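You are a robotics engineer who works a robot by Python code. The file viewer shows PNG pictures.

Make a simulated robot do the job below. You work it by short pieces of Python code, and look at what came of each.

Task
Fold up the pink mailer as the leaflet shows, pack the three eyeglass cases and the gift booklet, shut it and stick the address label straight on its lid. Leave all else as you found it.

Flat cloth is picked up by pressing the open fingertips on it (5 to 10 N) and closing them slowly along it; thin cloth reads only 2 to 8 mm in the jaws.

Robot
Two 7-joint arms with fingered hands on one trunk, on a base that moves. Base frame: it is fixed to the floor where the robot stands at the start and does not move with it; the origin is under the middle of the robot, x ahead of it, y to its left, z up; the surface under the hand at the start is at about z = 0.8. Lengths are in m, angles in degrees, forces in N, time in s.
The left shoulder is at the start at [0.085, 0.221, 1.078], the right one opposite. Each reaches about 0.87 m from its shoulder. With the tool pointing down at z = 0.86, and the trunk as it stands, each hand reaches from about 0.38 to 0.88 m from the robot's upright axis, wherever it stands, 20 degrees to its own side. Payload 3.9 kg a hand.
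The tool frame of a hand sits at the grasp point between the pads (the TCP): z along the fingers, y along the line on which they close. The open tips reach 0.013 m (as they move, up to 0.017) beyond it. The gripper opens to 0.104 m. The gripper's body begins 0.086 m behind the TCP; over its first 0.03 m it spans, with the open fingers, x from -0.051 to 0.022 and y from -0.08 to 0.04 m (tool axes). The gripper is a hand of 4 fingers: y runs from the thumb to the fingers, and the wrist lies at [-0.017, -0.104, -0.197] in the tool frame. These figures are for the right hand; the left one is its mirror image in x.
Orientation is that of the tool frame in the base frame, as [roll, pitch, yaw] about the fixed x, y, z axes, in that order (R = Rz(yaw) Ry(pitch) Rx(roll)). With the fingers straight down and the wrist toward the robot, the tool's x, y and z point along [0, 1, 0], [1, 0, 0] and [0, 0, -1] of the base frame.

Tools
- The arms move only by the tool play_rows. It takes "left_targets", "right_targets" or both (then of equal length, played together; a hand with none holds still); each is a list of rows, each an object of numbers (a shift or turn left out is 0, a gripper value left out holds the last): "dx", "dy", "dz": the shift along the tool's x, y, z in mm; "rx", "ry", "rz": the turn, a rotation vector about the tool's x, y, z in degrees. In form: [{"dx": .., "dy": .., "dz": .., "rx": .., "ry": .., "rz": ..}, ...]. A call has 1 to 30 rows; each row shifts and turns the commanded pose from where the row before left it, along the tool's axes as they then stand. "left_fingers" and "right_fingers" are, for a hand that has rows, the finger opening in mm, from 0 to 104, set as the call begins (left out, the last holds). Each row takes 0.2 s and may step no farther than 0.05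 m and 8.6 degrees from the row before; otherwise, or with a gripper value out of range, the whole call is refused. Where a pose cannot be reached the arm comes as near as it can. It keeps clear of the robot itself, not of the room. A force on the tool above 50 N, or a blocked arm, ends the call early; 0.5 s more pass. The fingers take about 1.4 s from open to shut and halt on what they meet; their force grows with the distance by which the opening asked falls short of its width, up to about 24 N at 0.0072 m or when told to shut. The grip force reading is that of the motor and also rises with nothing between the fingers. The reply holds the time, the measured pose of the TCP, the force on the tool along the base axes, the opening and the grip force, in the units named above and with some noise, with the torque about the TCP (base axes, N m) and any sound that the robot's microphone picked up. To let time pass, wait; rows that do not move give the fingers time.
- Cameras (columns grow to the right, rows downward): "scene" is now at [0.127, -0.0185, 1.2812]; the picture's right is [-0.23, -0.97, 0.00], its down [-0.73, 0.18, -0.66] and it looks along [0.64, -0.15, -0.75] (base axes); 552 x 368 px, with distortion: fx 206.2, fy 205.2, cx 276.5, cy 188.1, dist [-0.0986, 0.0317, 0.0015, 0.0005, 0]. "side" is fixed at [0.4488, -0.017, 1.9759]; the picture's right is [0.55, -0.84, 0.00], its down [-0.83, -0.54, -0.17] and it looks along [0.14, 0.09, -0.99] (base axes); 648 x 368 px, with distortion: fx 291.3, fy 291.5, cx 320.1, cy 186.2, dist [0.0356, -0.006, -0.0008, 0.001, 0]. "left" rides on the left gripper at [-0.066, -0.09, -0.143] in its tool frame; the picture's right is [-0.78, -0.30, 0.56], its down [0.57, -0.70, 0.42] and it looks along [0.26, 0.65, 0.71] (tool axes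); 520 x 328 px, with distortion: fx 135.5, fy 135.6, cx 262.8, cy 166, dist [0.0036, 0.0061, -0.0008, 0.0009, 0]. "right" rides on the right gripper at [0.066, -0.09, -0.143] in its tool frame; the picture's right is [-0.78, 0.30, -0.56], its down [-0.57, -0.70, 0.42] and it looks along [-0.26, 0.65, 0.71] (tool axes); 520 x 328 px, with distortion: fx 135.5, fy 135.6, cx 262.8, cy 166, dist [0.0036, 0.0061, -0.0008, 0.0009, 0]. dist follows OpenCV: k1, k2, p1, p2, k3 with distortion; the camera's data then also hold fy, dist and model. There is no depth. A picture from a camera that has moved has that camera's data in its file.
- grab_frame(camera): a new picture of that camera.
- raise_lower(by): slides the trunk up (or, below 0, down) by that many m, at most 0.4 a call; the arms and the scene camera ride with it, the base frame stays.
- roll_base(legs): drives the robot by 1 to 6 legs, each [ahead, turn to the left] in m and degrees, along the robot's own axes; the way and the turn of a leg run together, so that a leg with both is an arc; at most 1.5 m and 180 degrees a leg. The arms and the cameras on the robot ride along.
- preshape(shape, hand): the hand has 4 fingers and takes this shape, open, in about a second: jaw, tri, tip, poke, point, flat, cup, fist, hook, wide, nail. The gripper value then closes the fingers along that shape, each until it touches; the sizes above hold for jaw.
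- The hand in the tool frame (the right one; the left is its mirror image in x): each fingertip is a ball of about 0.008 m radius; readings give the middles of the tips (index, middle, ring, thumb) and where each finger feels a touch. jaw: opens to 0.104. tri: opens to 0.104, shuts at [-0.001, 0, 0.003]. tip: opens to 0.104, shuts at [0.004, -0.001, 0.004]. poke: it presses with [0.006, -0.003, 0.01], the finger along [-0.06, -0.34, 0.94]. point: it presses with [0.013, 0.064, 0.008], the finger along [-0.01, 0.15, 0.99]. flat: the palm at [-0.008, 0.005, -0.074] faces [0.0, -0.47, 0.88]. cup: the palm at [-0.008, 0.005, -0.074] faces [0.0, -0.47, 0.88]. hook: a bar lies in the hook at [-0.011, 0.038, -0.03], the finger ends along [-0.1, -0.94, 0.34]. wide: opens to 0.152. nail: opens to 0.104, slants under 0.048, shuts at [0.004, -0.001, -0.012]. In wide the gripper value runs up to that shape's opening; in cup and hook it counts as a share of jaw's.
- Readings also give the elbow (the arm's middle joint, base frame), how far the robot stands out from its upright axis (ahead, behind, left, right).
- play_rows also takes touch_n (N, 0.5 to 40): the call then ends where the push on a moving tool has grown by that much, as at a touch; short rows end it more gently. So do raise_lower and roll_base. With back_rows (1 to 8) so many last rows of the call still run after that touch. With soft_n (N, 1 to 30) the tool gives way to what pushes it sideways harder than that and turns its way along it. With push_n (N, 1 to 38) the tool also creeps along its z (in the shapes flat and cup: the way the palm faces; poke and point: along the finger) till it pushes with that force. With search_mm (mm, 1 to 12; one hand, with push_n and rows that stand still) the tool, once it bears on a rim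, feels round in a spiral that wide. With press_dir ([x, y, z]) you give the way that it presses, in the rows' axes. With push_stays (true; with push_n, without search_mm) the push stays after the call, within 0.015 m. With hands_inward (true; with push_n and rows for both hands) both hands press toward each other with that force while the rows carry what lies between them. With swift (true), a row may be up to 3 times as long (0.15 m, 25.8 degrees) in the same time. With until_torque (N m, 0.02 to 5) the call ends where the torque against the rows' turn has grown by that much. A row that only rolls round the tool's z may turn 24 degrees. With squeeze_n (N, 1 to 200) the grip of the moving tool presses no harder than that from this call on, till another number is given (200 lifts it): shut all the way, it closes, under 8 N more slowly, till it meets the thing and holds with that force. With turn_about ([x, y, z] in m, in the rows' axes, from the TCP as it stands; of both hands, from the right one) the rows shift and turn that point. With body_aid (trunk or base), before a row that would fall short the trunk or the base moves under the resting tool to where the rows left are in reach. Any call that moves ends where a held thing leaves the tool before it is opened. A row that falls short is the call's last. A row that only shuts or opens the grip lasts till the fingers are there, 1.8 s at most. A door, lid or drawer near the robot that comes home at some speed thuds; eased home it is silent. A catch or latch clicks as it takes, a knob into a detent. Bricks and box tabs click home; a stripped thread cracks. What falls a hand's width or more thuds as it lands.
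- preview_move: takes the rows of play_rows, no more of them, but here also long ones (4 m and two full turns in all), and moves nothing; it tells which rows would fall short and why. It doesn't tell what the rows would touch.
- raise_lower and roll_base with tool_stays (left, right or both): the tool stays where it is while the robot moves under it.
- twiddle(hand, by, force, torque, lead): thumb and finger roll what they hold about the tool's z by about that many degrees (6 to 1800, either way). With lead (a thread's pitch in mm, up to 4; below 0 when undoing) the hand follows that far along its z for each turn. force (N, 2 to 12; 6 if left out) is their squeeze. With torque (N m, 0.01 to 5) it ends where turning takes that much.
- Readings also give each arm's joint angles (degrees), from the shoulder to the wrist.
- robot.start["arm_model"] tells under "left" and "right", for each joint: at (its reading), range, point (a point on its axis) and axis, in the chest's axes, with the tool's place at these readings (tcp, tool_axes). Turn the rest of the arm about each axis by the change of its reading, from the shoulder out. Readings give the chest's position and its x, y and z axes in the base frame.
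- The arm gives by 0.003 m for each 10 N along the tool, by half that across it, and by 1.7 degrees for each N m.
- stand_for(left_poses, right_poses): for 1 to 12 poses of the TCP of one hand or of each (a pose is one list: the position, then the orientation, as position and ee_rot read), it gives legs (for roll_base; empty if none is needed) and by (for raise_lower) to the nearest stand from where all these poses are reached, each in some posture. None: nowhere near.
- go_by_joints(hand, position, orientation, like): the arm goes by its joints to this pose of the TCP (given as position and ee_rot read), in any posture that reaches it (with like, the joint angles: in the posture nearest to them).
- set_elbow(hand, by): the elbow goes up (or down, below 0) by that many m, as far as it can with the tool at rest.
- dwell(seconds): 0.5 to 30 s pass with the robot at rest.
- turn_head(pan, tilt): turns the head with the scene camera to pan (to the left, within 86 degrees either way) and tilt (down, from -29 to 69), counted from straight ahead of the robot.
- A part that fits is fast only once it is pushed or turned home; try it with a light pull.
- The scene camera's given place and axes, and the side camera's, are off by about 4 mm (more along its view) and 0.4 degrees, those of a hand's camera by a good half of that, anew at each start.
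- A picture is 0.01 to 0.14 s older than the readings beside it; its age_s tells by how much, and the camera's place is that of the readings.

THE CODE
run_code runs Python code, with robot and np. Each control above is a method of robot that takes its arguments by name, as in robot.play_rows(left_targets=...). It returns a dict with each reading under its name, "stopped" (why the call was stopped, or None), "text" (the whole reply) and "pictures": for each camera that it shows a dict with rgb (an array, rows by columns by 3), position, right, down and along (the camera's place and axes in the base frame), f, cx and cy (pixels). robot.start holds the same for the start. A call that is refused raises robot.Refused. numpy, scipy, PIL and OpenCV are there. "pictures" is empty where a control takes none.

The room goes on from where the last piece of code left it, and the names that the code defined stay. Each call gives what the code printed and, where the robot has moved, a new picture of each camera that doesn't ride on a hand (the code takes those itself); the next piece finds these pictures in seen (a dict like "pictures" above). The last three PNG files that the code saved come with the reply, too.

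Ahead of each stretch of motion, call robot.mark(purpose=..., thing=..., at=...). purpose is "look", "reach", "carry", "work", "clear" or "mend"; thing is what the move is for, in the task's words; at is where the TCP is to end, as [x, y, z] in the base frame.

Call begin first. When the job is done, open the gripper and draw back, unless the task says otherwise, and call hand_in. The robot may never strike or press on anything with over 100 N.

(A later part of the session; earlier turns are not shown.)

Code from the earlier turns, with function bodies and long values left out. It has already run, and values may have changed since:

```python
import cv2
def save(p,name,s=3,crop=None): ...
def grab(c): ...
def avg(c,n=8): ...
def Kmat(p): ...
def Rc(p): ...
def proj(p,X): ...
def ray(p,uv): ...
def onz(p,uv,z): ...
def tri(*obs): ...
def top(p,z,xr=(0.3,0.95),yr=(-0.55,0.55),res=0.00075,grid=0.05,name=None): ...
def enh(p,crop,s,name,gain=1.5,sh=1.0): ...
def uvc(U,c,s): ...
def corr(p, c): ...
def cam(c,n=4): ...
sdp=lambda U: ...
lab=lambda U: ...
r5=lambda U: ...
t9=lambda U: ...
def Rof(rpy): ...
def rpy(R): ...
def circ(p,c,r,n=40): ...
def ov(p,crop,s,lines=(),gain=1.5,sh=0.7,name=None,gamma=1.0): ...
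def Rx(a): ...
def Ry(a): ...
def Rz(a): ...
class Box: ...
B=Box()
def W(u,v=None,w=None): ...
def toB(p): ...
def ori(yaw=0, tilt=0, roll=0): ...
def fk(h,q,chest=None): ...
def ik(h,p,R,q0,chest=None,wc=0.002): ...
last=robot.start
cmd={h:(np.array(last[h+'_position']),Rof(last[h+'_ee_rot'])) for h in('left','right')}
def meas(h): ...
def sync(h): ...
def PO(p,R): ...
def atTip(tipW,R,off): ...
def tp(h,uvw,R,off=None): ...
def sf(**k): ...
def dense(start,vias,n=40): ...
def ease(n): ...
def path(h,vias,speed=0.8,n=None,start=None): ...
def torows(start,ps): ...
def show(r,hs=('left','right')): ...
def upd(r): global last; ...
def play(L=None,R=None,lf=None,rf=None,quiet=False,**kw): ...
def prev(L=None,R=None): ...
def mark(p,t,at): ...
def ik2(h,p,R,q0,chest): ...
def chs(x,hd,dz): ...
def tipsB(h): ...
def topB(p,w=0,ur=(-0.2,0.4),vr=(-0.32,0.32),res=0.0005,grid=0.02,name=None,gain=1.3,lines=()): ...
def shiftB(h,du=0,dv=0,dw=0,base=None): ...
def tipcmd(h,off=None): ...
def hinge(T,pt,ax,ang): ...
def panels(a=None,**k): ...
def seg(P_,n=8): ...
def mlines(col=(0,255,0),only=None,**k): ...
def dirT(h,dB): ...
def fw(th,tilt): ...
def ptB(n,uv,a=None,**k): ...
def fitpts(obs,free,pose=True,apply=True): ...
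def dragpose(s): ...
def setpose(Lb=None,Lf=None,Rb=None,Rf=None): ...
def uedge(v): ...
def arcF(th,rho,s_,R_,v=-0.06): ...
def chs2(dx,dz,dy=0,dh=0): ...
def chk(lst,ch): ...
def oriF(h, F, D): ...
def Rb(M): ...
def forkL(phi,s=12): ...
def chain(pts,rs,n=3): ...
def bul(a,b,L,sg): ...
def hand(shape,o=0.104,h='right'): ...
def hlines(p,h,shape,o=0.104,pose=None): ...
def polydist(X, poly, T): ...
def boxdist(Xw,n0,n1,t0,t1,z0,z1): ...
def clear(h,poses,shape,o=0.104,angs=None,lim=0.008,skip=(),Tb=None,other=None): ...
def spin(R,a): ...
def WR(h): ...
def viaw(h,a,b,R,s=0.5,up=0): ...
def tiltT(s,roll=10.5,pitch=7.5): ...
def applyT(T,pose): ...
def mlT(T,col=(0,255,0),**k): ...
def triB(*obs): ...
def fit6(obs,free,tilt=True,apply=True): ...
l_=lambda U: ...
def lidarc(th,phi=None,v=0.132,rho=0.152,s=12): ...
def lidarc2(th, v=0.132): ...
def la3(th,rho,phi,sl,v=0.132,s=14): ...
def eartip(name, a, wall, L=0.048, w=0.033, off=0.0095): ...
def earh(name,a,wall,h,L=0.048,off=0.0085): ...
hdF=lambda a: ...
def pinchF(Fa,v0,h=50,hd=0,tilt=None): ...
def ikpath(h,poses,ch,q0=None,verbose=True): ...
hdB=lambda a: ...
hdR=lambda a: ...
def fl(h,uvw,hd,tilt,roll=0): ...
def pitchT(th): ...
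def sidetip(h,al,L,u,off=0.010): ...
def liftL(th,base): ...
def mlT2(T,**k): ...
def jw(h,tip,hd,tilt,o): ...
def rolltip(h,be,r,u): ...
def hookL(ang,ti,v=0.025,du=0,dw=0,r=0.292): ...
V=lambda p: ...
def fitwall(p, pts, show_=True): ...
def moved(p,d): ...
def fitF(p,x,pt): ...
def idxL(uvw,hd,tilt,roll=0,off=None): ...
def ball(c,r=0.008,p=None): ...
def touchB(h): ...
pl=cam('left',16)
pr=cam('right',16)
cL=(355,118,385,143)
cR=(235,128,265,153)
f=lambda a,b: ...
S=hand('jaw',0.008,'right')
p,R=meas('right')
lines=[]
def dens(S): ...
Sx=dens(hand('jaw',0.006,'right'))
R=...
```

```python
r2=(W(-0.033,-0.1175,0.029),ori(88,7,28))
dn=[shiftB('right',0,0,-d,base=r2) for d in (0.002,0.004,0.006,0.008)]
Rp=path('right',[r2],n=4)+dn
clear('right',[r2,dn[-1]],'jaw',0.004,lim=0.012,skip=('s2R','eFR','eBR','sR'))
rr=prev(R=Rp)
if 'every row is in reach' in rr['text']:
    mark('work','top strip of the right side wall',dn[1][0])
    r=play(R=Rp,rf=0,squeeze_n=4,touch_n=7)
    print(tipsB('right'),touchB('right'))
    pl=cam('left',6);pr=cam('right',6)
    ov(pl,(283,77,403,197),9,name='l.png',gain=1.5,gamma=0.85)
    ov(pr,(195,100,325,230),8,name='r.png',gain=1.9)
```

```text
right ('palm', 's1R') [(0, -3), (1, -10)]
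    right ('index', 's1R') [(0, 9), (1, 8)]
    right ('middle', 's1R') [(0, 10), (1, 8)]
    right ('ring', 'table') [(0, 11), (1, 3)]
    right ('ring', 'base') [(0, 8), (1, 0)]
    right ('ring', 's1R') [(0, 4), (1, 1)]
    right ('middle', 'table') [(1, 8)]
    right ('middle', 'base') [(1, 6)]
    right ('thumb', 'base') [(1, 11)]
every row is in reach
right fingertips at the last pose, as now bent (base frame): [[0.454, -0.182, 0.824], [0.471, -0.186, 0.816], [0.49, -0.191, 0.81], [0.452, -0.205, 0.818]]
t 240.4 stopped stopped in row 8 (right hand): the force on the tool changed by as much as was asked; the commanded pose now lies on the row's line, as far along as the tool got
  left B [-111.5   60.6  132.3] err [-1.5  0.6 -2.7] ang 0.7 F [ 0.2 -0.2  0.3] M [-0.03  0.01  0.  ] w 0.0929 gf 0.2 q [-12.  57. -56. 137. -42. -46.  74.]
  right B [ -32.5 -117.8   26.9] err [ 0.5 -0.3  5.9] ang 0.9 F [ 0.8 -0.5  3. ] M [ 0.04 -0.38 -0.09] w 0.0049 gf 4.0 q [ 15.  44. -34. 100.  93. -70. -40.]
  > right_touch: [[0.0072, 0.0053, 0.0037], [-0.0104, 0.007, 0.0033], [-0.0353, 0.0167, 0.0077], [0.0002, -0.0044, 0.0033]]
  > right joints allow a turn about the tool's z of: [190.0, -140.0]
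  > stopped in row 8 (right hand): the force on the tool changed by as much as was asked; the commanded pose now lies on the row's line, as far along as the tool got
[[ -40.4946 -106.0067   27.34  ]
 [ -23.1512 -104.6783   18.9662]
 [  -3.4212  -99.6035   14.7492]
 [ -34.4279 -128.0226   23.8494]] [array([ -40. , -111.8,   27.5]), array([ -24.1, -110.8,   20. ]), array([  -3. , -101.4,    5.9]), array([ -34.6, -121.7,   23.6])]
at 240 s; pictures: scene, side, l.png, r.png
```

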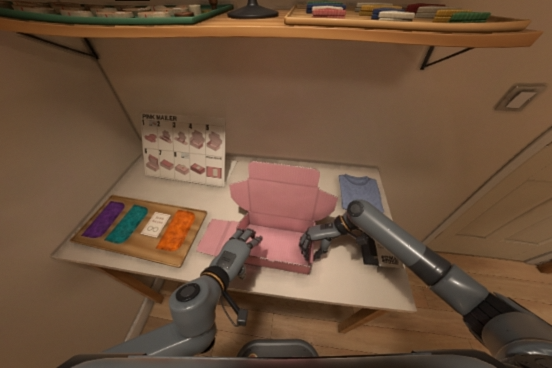

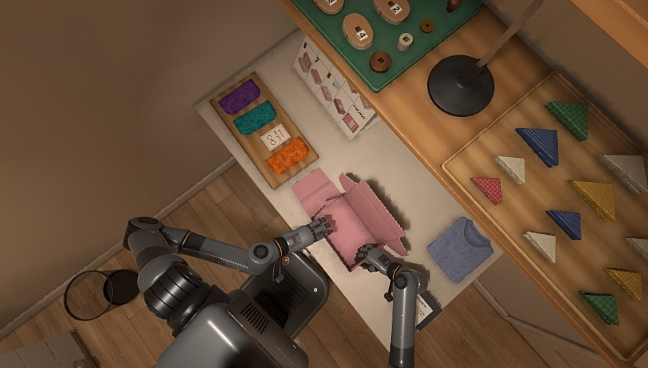

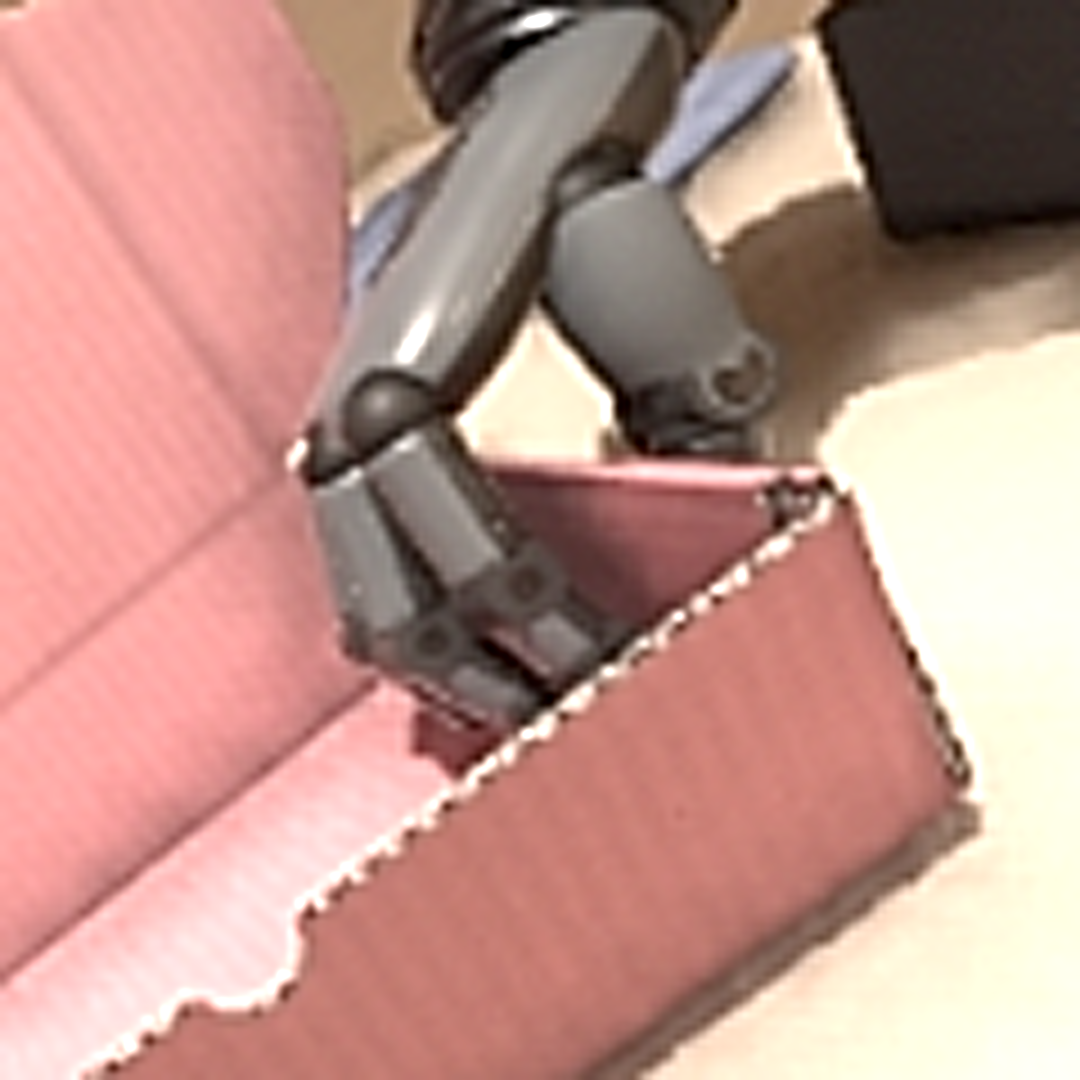

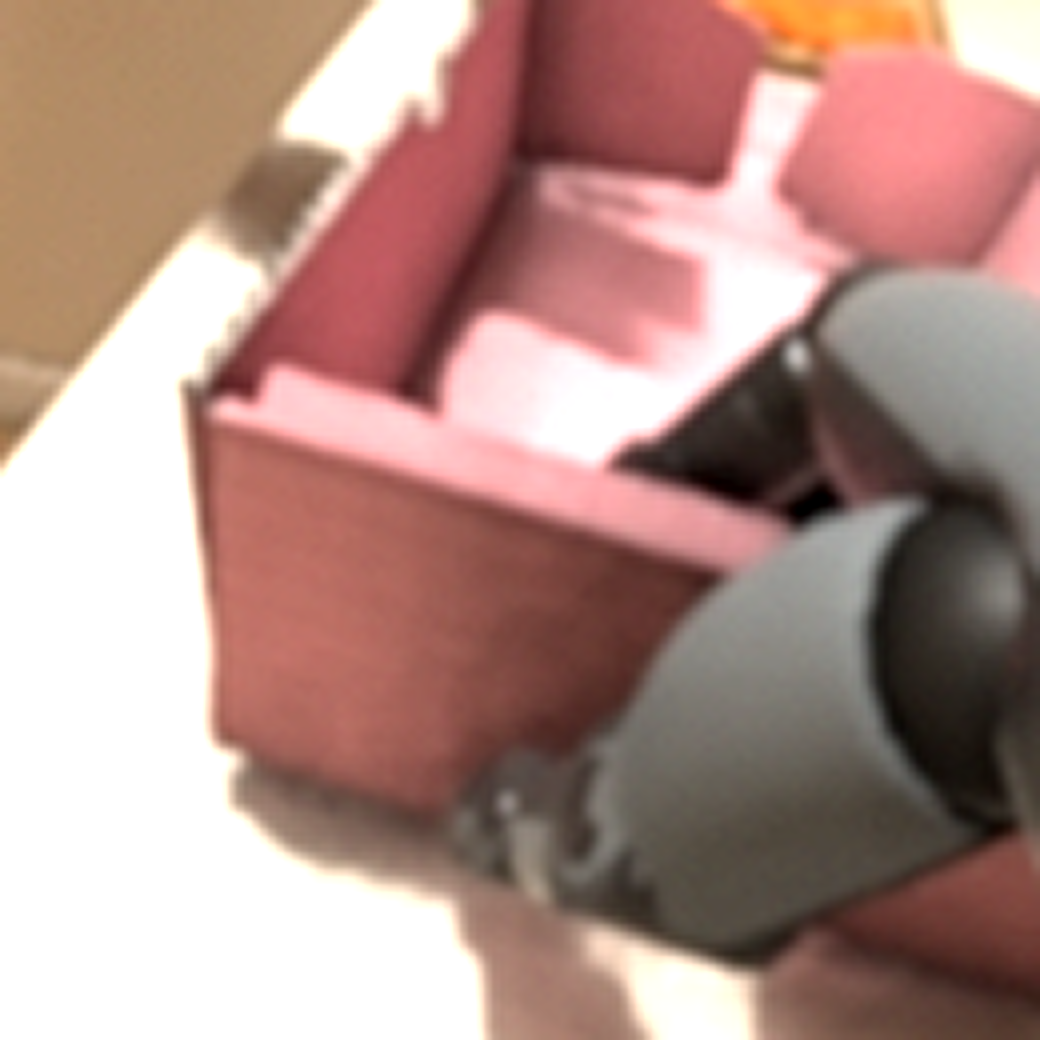

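```python
def down(h): return [float(x) for x in cmd[h][1].T@np.array([0,0,-1.])]
mark('work','top strip of the right side wall',shiftB('right',0,0,-0.008)[0])
r=play(R=[cmd['right']]*8,rf=0,squeeze_n=5,push_n=25,press_dir=down('right'),push_stays=True)
print(tipsB('right'),touchB('right'))
pl=cam('left',6);pr=cam('right',6)
ov(pl,(283,77,403,197),9,name='l.png',gain=1.5,gamma=0.85)
ov(pr,(195,100,325,230),8,name='r.png',gain=1.9)
```

```text
t 242.1 stopped None
  left B [-113.4   60.2  133.4] err [-3.4  0.2 -1.6] ang 0.8 F [0.2 0.3 0.7] M [-0.02 -0.02  0.  ] w 0.0929 gf 0.1 q [-12.  57. -56. 137. -42. -46.  74.]
  right B [ -33.1 -117.3   19.3] err [-0.6  0.5 -7.6] ang 2.0 F [-5.9 -4.8 24.8] M [ 0.35 -1.61 -0.08] w 0.0047 gf 5.0 q [ 14.  43. -34.  99.  92. -69. -42.]
  > left_mean force: [0.12, -0.01, -0.05]
  > right_mean force: [-5.22, -0.73, 17.8]
  > right_still pressing with: 25
  > right_touch: [[0.0077, 0.0051, 0.0033], [-0.0108, 0.0046, 0.0022], [-0.0349, 0.0162, 0.009], [0.0, -0.0046, 0.0038]]
  > right joints allow a turn about the tool's z of: [190.0, -140.0]
[[ -41.0676 -106.7417   21.2404]
 [ -23.7783 -106.8817   13.35  ]
 [  -3.8166 -100.7812    8.6164]
 [ -34.9305 -127.4836   16.0862]] [array([ -41. , -111.6,   20.3]), array([ -23.9, -112.7,   13.3]), array([  -3.9, -100.9,   -1.6]), array([ -35.1, -121.3,   15.3])]
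at 242 s; pictures: scene, side, l.png, r.png
```

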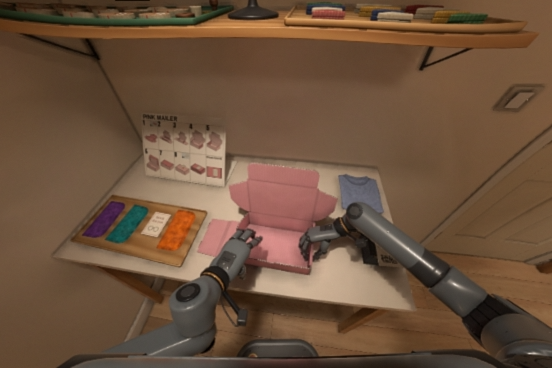

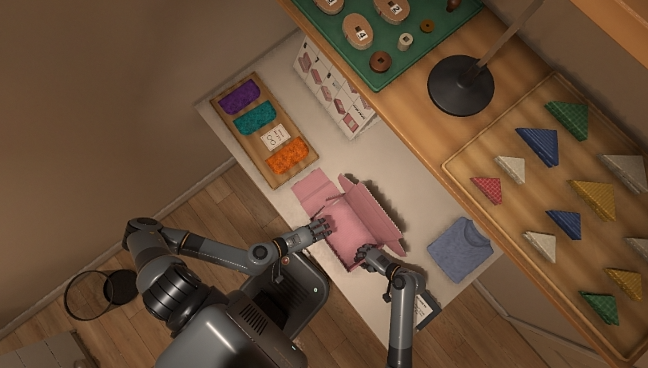

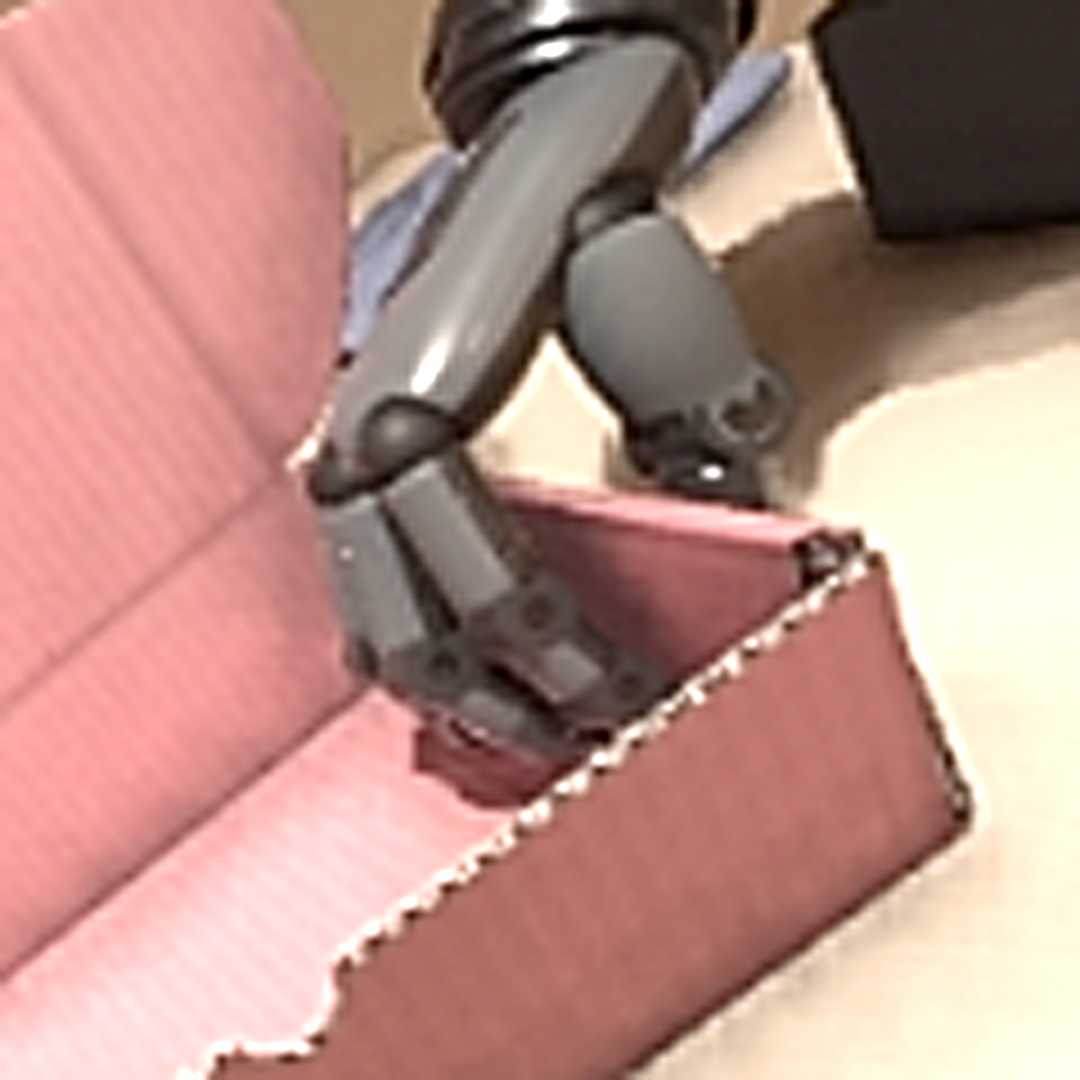

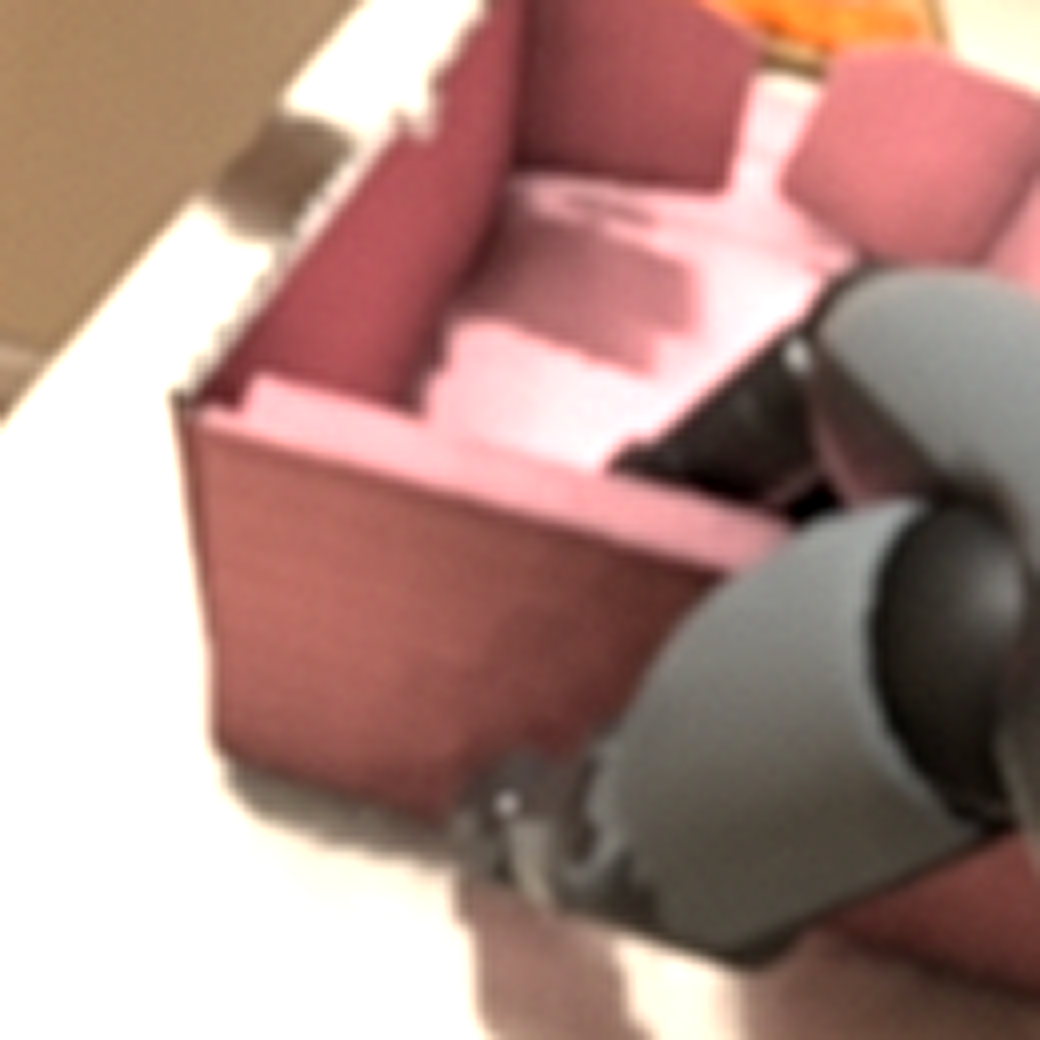

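```python
pl=cam('left',16);pr=cam('right',16)
cL=(358,124,388,149);cR=(212,138,242,163)
ov(pl,cL,36,name='l.png',gain=1.5,gamma=0.85,sh=0.4)
ov(pr,cR,36,name='r.png',gain=1.6,sh=1.0)
print(last['text'])
```

```text
t: 242.1
left_position: [0.4464, -0.001, 0.9364]
left_ee_rot: [155.0, 0.7, 59.5]
left_force: [0.3, 0.2, 0.7]
left_mean force: [0.12, -0.01, -0.05]
left_moment: [-0.02, -0.01, 0.0]
left_grip_width: 0.0929
left_gripper_force: 0.1
left_shape: jaw
left_fingertips: [[-0.0117, 0.055, 0.0044], [0.0111, 0.0544, 0.0038], [0.0343, 0.0551, 0.0002], [0.0001, -0.0564, 0.0026]]
left_joint angles: [-12.0, 56.6, -56.3, 137.2, -41.5, -46.0, 74.2]
left_elbow: [0.1775, 0.4235, 1.0974]
right_position: [0.458, -0.1955, 0.8223]
right_ee_rot: [172.0, -25.3, 157.4]
right_force: [-7.2, -2.4, 24.8]
right_mean force: [-5.22, -0.73, 17.8]
right_still pressing with: 25
right_moment: [-0.25, -1.63, -0.08]
right_grip_width: 0.0047
right_gripper_force: 5.0
right_shape: jaw
right_fingertips: [[0.0083, 0.01, 0.0032], [-0.0107, 0.0104, 0.003], [-0.0306, 0.0176, -0.0002], [0.0, -0.0106, 0.0021]]
right_touch: [[0.0077, 0.0051, 0.0033], [-0.0108, 0.0046, 0.0022], [-0.0349, 0.0162, 0.009], [0.0, -0.0046, 0.0038]]
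right_joint angles: [14.5, 43.1, -34.2, 99.3, 92.2, -68.6, -42.3]
right_elbow: [0.1688, -0.4447, 1.0683]
right joints allow a turn about the tool's z of: [190.0, -140.0]
trunk travel left (down, up): [-0.726, 0.214]
robot x, y, heading: [0.0707, -0.0191, -9.6]
stands out: [0.521, 0.24, 0.525, 0.485]
chest position: [0.0659, -0.0153, 1.2731]
chest axes: [[0.986, -0.1668, 0.0034], [0.1668, 0.986, -0.0002], [-0.0033, 0.0008, 1.0]]
head pan, tilt: [0.0, 47.9]
at 242 s; pictures: l.png, r.png
```

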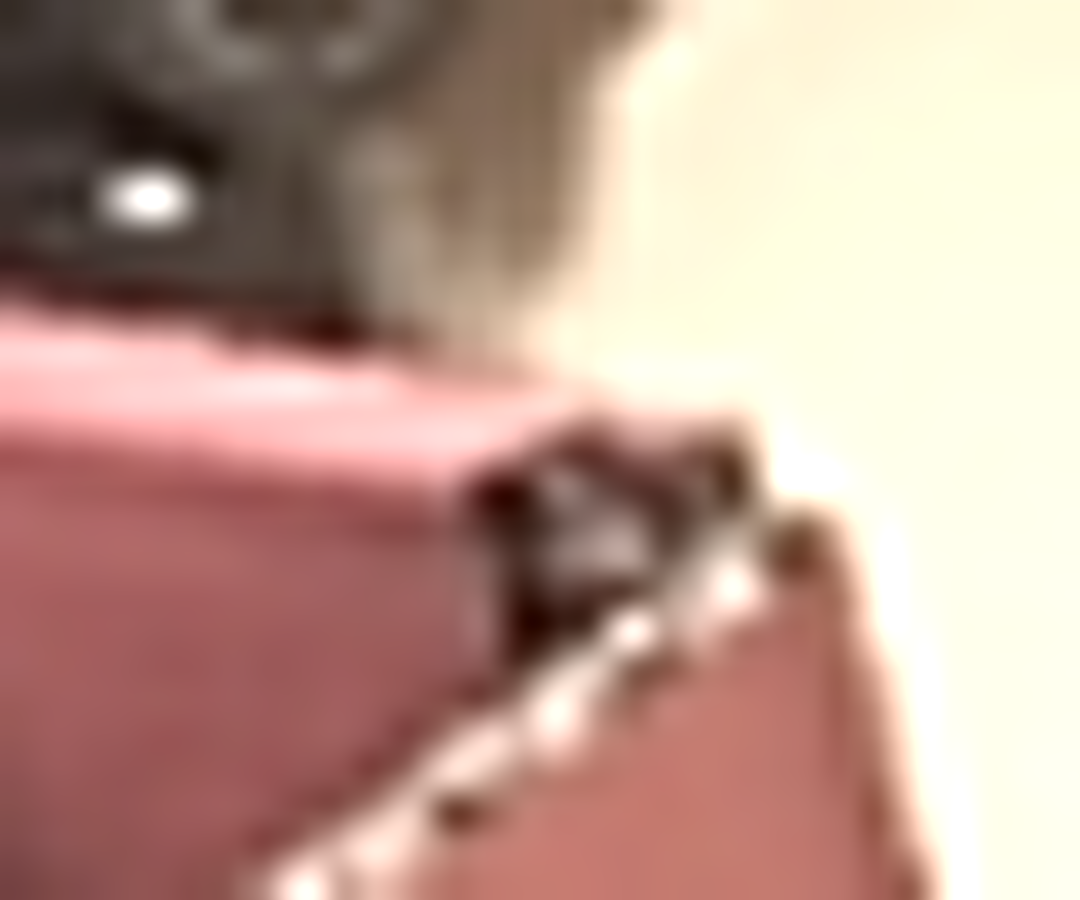

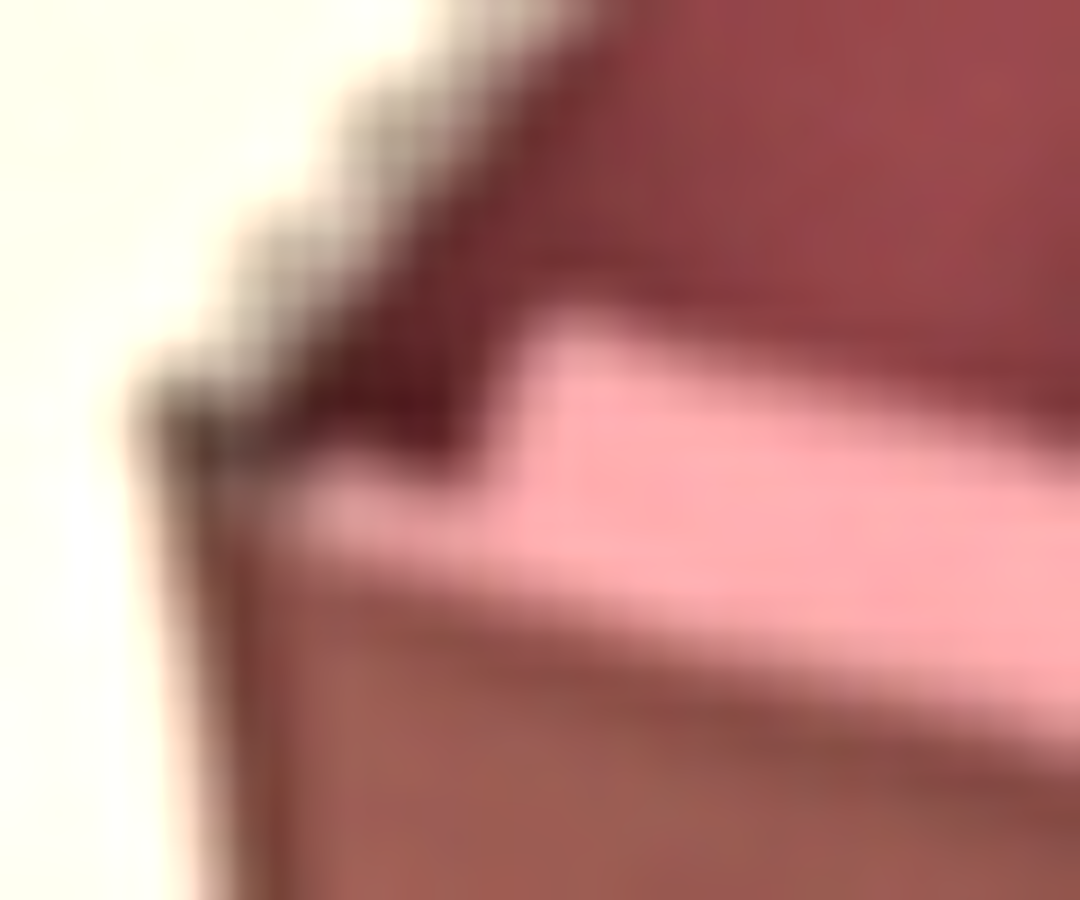

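```python
f=lambda a,b:triB((pl,uvc(a,cL[:2],36)),(pr,uvc(b,cR[:2],36)))
print('inner',f((470,500),(530,295)))
print('notch',f((600,415),(470,490)))
print('outer',f((745,420),(255,540)))
print('F corner',f((825,510),(135,385)))
print('foot',triB((pl,uvc((972,822),(283,77),9)),(pr,uvc((218,752),(195,100),8))))
# band widths as angles in the v-w plane
def vw(p,U):
    d=toB(p['position']+ray(p,U))-toB(p['position']);return np.degrees(np.arctan2(d[2],d[1]))
for p,c,pts in((pl,cL,[(200,325),(200,470)]),(pr,cR,[(900,385),(900,715)])):
    o=toB(p['position'])*1000;a=[vw(p,uvc(U,c[:2],36)) for U in pts];print(o,a,'perp width',abs(np.radians(a[0]-a[1]))*np.hypot(o[1]+116,o[2]-74))
```

```text
inner (array([ -85.2, -111.4,   75.3]), [array([1.1, 0. ]), array([ 1.1, -0.5])])
notch (array([ -83.9, -118.6,   73.6]), [array([ 1.2, -0. ]), array([ 1.3, -0.5])])
outer (array([ -88.5, -121. ,   72.2]), [array([ 1.8, -0.1]), array([ 1.9, -0.7])])
F corner (array([ -94.8, -116.8,   72.2]), [array([ 1.2, -0.1]), array([ 1.2, -0.4])])
foot (array([ -86.2, -120.7,   -0.7]), [array([0.7, 0. ]), array([ 0.6, -0.2])])
[-264.1051   20.1436  226.6433] [np.float64(-132.43257429857942), np.float64(-130.69954422102307)] perp width 6.186624517285997
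[ -42.5122 -225.2277  163.7251] [np.float64(-37.96661769275373), np.float64(-41.67987478209886)] perp width 9.161023436540939
at 242 s; pictures: none, as the robot has not moved
```

```python
def about(h,c,M,base=None):
    p,R=base or cmd[h];Q=Rb(M);cw=W(c);return (cw+Q@(p-cw),Q@R)
cP=(0.045,-0.111,0.076+0.0076)   # cmd lies 7.6 mm above the measured pose
t1=about('right',cP,Ry(2));t2=about('right',cP,Ry(4))
print(toB(t2[0])*1000,toB(cmd['right'][0])*1000)
r=play(R=[t1,t2]+[t2]*7,rf=15,push_n=4,press_dir=down('right'),push_stays=True)
print(tipsB('right'),touchB('right') if 'right_touch' in r['text'] else None)
pl=cam('left',6);pr=cam('right',6)
ov(pl,(283,77,403,197),9,name='l.png',gain=1.5,gamma=0.85)
ov(pr,(195,100,325,230),8,name='r.png',gain=1.9)
```

```text
[ -36.2549 -117.8392   32.4434] [ -32.4885 -117.8392   26.9   ]
t 244.1 stopped None
  left B [-112.7   60.9  132.6] err [-2.7  0.9 -2.4] ang 0.8 F [-0.3 -0.9  0.8] M [ 0.    0.   -0.01] w 0.0929 gf 0.1 q [-12.  57. -56. 137. -42. -46.  74.]
  right B [ -36.7 -117.7   28.3] err [-0.4  0.1 -4.1] ang 0.4 F [-1.4  0.4  4.5] M [ 0.04 -0.42 -0.02] w 0.0135 gf 0.0 q [ 16.  43. -34.  97.  96. -73. -39.]
  > left_mean force: [-0.02, -0.19, -0.02]
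  > right_mean force: [-2.02, 1.18, 7.14]
  > right_still pressing with: 4
  > right_touch: [-, -, [-0.031, 0.0098, -0.0022], -]
  > right joints allow a turn about the tool's z of: [190.0, -140.0]
[[ -43.5794 -101.2426   30.9941]
 [ -27.8708 -103.0337   21.1234]
 [  -8.3167 -102.7513   14.6985]
 [ -39.2617 -133.3539   22.6299]] [None, None, array([  -8.2, -109.4,   14.9]), None]
at 244 s; pictures: scene, side, l.png, r.png
```

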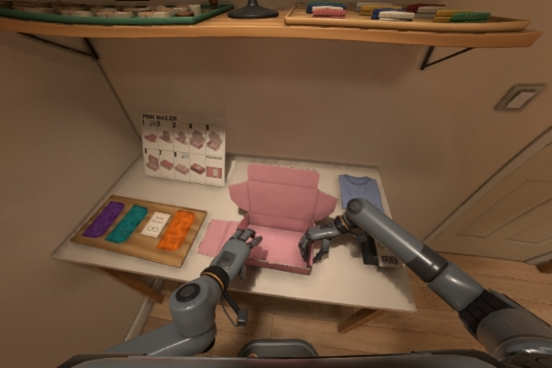

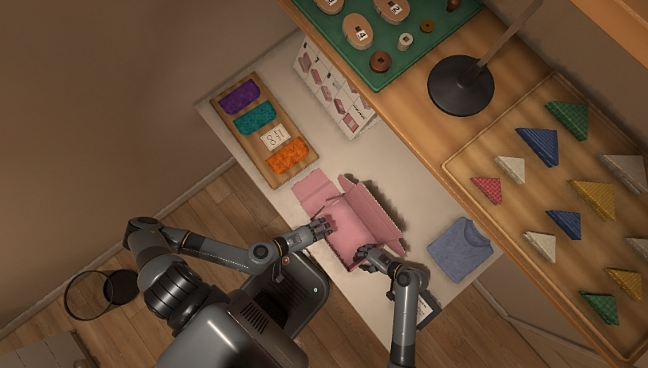

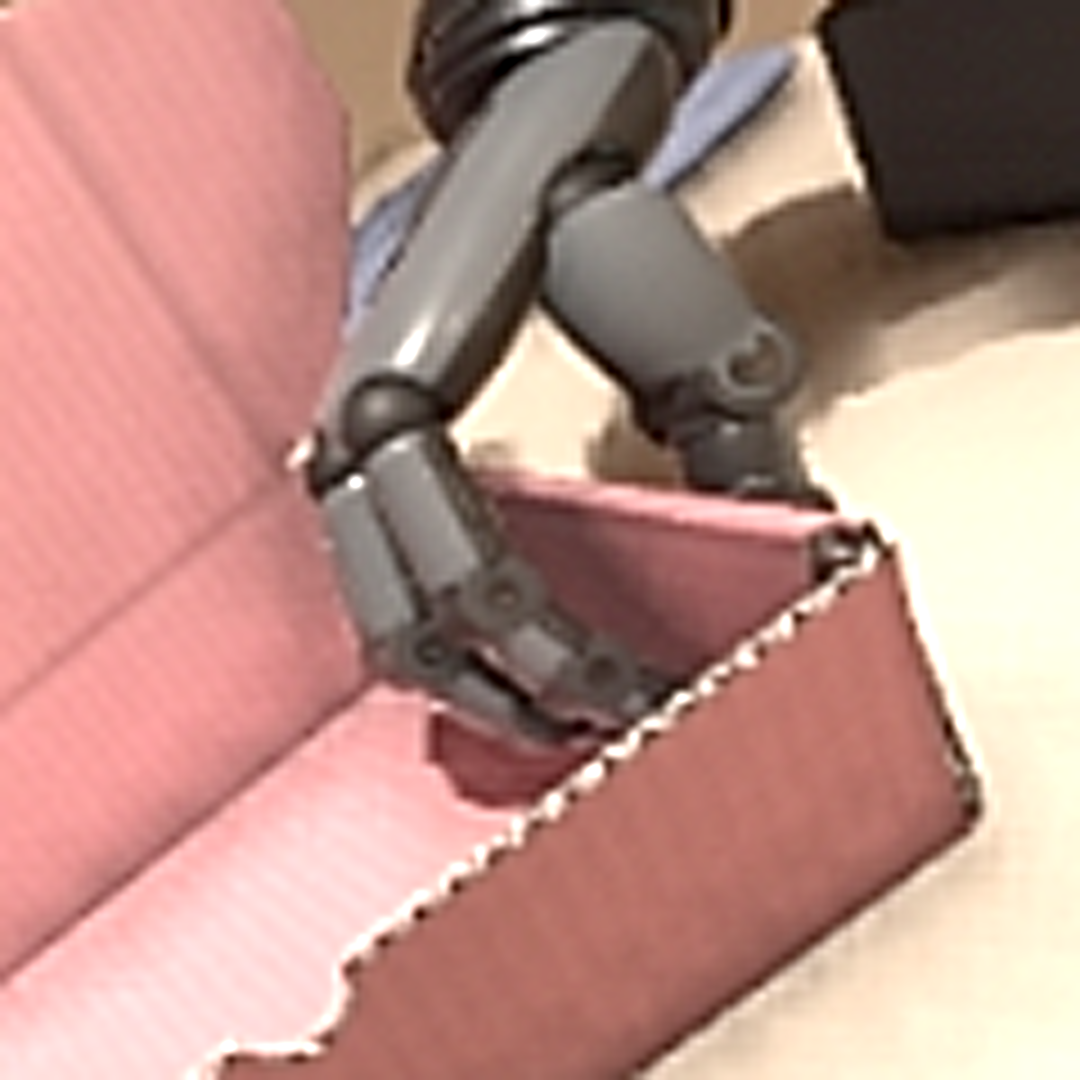

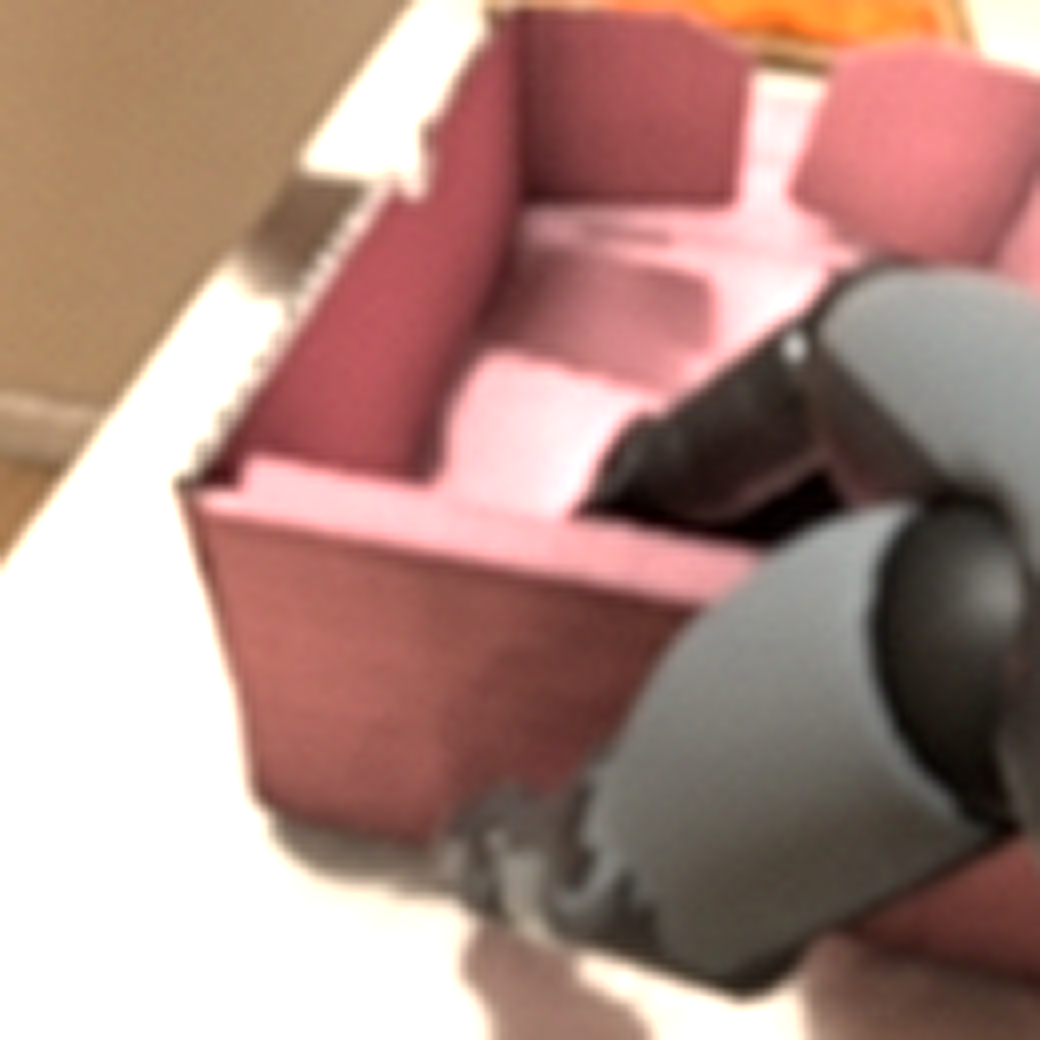

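```python
r=play(R=[cmd['right']]*8,push_n=24,press_dir=down('right'),push_stays=True)
print(tipsB('right'),touchB('right') if 'right_touch' in r['text'] else None)
pl=cam('left',16);pr=cam('right',16)
ov(pl,(283,77,403,197),9,name='l.png',gain=1.5,gamma=0.85)
def band(p,u=-0.05,name=None,wid=0.012):
    # brightness profile across the strip, in mm perpendicular to the line of sight
    o=toB(p['position']);c=np.array([u,-0.116,0.074]);d=(c-o);d[0]=0;d/=np.linalg.norm(d);n=np.array([0,-d[2],d[1]])
    s=np.arange(-wid,wid,0.0002);us=np.linspace(-0.012,0.012,25)
    X=c+s[:,None,None]*n+us[None,:,None]*np.array([1,0,0]);uv=proj(p,W(X)).astype(np.float32)
    im=cv2.remap(p['rgb'].astype(np.float32),uv[...,0],uv[...,1],cv2.INTER_CUBIC).mean(1)
    return s*1000,im,np.degrees(np.arctan2(-d[2],abs(d[1])))
for p in (pl,pr):
    s,im,el=band(p,-0.068);print(round(el,1));print(np.round(s[::4],1));print(np.round(im[::4,0]));print(np.round(im[::4,1]))
```

```text
t 246.1 stopped None
  left B [-113.9   60.   133.4] err [-3.9  0.  -1.6] ang 0.7 F [-0.   0.1  0.6] M [-0.01  0.02  0.01] w 0.0929 gf 0.0 q [-12.  57. -56. 137. -42. -46.  74.]
  right B [ -35.6 -115.7   22.4] err [  0.7   2.1 -10. ] ang 2.3 F [-2.4 -3.  24.2] M [ 0.23 -1.78 -0.25] w 0.0133 gf 0.1 q [ 16.  42. -34.  97.  95. -71. -41.]
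  > left_mean force: [-0.1, -0.24, -0.09]
  > right_mean force: [-2.78, -1.43, 19.24]
  > right_still pressing with: 24
  > right joints allow a turn about the tool's z of: [190.0, -140.0]
[[ -43.089  -100.2994   24.407 ]
 [ -25.1743  -99.6114   15.6207]
 [  -6.4058 -101.4148    9.9654]
 [ -37.891  -131.2341   16.4317]] None
48.5
[-12.  -11.2 -10.4  -9.6  -8.8  -8.   -7.2  -6.4  -5.6  -4.8  -4.   -3.2  -2.4  -1.6  -0.8   0.    0.8   1.6   2.4   3.2   4.    4.8   5.6   6.4
   7.2   8.    8.8   9.6  10.4  11.2]
[ 81.  80.  77.  75.  72.  68.  65.  62.  59.  56.  66. 105. 152. 176. 178. 173. 159. 137. 114. 101.  97.  99. 102. 103. 102. 100.  98.  97.  96.
  96.]
[ 70.  69.  66.  64.  61.  58.  55.  51.  45.  37.  39.  69. 106. 123. 122. 116. 103.  84.  64.  53.  51.  54.  56.  57.  57.  55.  53.  52.  52.
  52.]
40.8
[-12.  -11.2 -10.4  -9.6  -8.8  -8.   -7.2  -6.4  -5.6  -4.8  -4.   -3.2  -2.4  -1.6  -0.8   0.    0.8   1.6   2.4   3.2   4.    4.8   5.6   6.4
   7.2   8.    8.8   9.6  10.4  11.2]
[ 90.  89.  89.  87.  85.  84.  88. 100. 119. 137. 150. 156. 159. 160. 160. 157. 151. 138. 120. 103.  93.  90.  89.  90.  90.  89.  89.  89.  89.
  89.]
[ 52.  52.  52.  51.  49.  48.  51.  60.  76.  91. 100. 105. 106. 107. 107. 106. 101.  90.  74.  59.  50.  47.  47.  47.  47.  47.  46.  46.  46.
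  46.]
at 246 s; pictures: scene, side, l.png
```

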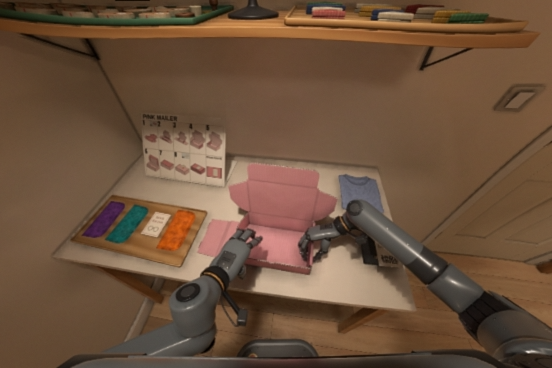

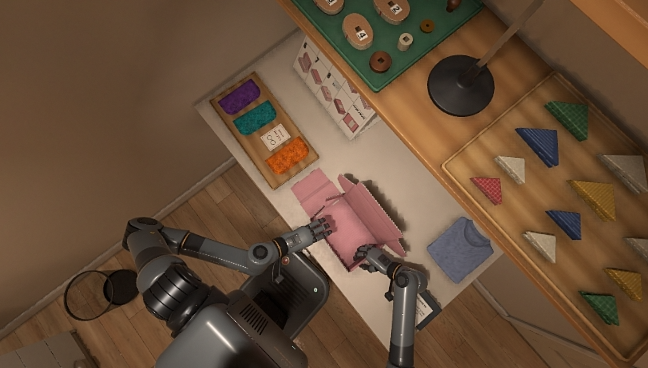

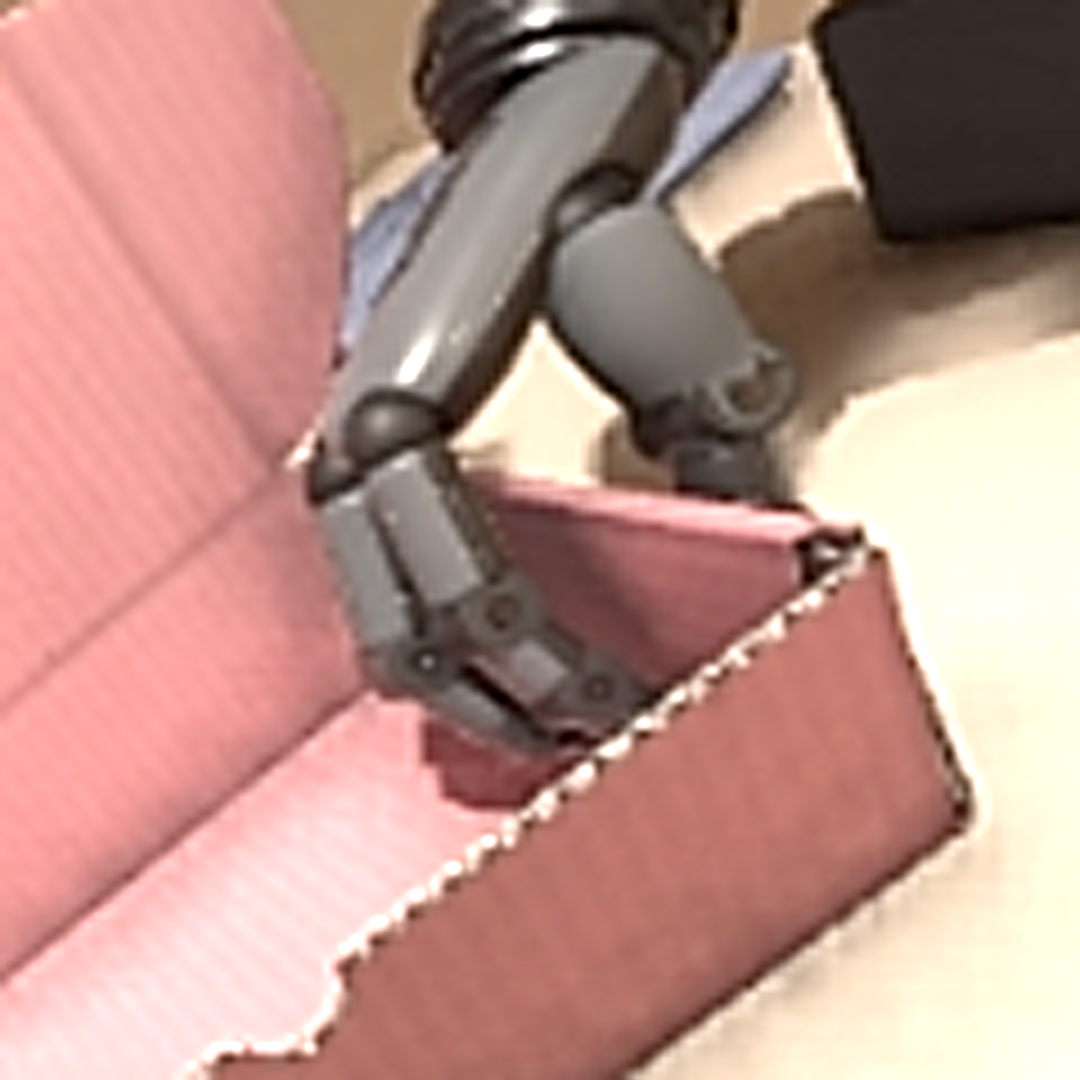

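```python
def thick(h):
    t=last.get(h+'_touch')
    if h+'_touch' not in last['text']: return None
    tb=touchB(h); return [None if x is None else (float(x[0]),float(x[1]),float(x[2])) for x in tb]
std=set(robot.start.keys())
def odd(r): return [l for l in r['text'].split('\n') if l.split(':')[0] not in std and not any(k in l for k in('touch:','mean force','joints allow','still pressing'))]
for sq,n in ((6,6),(10,4),(14,4),(19,4),(24,4)):
    r=play(R=[cmd['right']]*n,rf=0,squeeze_n=sq,push_n=16,press_dir=down('right'),push_stays=True,quiet=True)
    print(sq,'t',r['t'],'w',np.round(toB(meas('right')[0])*1000,1),'F',np.round(np.array(r['right_force'])@Rz(B.yaw),1),'gf',r['right_gripper_force'],thick('right'),odd(r))
    if odd(r): break
```

```text
6 t 247.9 w [ -35.  -116.6   24.9] F [-0.9 -0.8 14.8] gf 6.0 [(-42.4, -110.8, 25.7), (-25.8, -109.5, 17.2), (-6.9, -110.0, 11.4), (-37.2, -121.4, 21.9)] []
10 t 249.0 w [ -34.9 -116.8   24.8] F [-1.  -1.8 15. ] gf 10.7 [(-41.5, -110.9, 26.8), (-24.9, -111.2, 17.0), (-6.2, -110.2, 11.3), (-38.0, -121.1, 20.8)] []
14 t 250.0 w [ -35.1 -117.    24.5] F [-2.5 -1.  15. ] gf 14.1 [(-42.0, -111.8, 26.6), (-27.1, -111.5, 17.6), (-6.7, -110.4, 10.6), (-36.4, -120.2, 21.9)] []
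19 t 251.0 w [ -35.1 -117.1   24.6] F [-2.2 -1.  16. ] gf 19.1 [(-42.1, -111.2, 25.8), (-27.0, -110.3, 17.3), (-6.8, -112.3, 11.5), (-36.7, -120.1, 20.8)] []
24 t 252.0 w [ -35.1 -117.2   24.6] F [-1.7 -2.7 15.7] gf 24.4 [(-41.9, -111.1, 26.3), (-26.8, -111.3, 17.5), (-6.8, -111.0, 10.6), (-36.2, -120.6, 20.8)] []
at 252 s; pictures: scene, side
```

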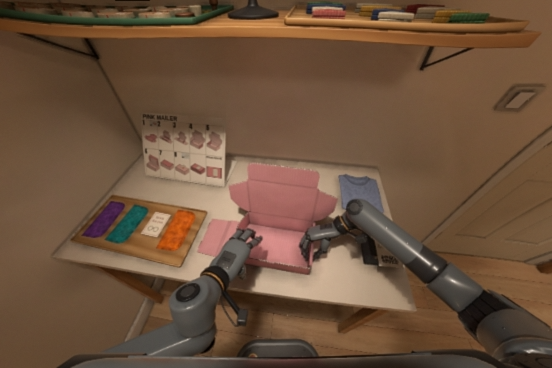

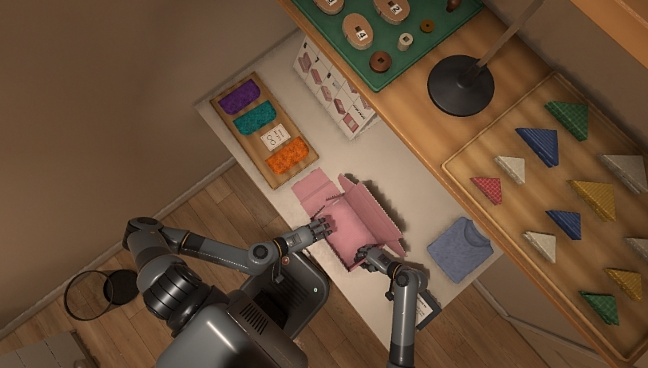

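```python
print(last['right_grip_width'],last['right_fingertips'],last['right_touch'])
pl=cam('left',16);pr=cam('right',16);pd=cam('side',16);ps=cam('scene',16)
def bandw(p,u=-0.068):
    s,im,el=band(p,u);g=im[:,1];i=np.argmax(g*(np.abs(s)<5));pk=g[i]
    lo=g[(s<s[i]-5)&(s>s[i]-8)].mean();hi=g[(s>s[i]+5)&(s<s[i]+8)].mean()
    a=i
    while g[a]>(pk+lo)/2:a-=1
    b=i
    while g[b]>(pk+hi)/2:b+=1
    return s[a]+0.1,s[b]-0.1,el
print(bandw(pl),bandw(pr))
c=proj(pl,W(0.05,-0.112,0.0));print(c)
ov(pl,(c[0]-20,c[1]-18,c[0]+20,c[1]+14),26,name='l.png',gain=1.5,gamma=0.85,sh=0.4)
topB(pd,0,(-0.11,0.12),(-0.16,0.29),0.0004,gain=1.4,name='d.png')
c=proj(ps,W(0.0,-0.112,0.02))
ov(ps,(c[0]-35,c[1]-35,c[0]+25,c[1]+30),16,name='s.png',gain=1.5)
```

```text
0.0041 [[0.0077, 0.01, 0.004], [-0.0106, 0.011, 0.0042], [-0.0307, 0.0126, -0.0006], [-0.0011, -0.0096, 0.0016]] [[0.0069, 0.0056, 0.0028], [-0.0105, 0.0059, 0.0029], [-0.0313, 0.0073, -0.0009], [-0.001, -0.0039, 0.0033]]
(np.float64(-2.0999999999999743), np.float64(2.3000000000000376), np.float64(48.28107528103613)) (np.float64(-5.499999999999984), np.float64(1.9000000000000363), np.float64(41.06409024435935))
[335.1604 150.9829]
at 252 s; pictures: l.png, d.png, s.png
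```

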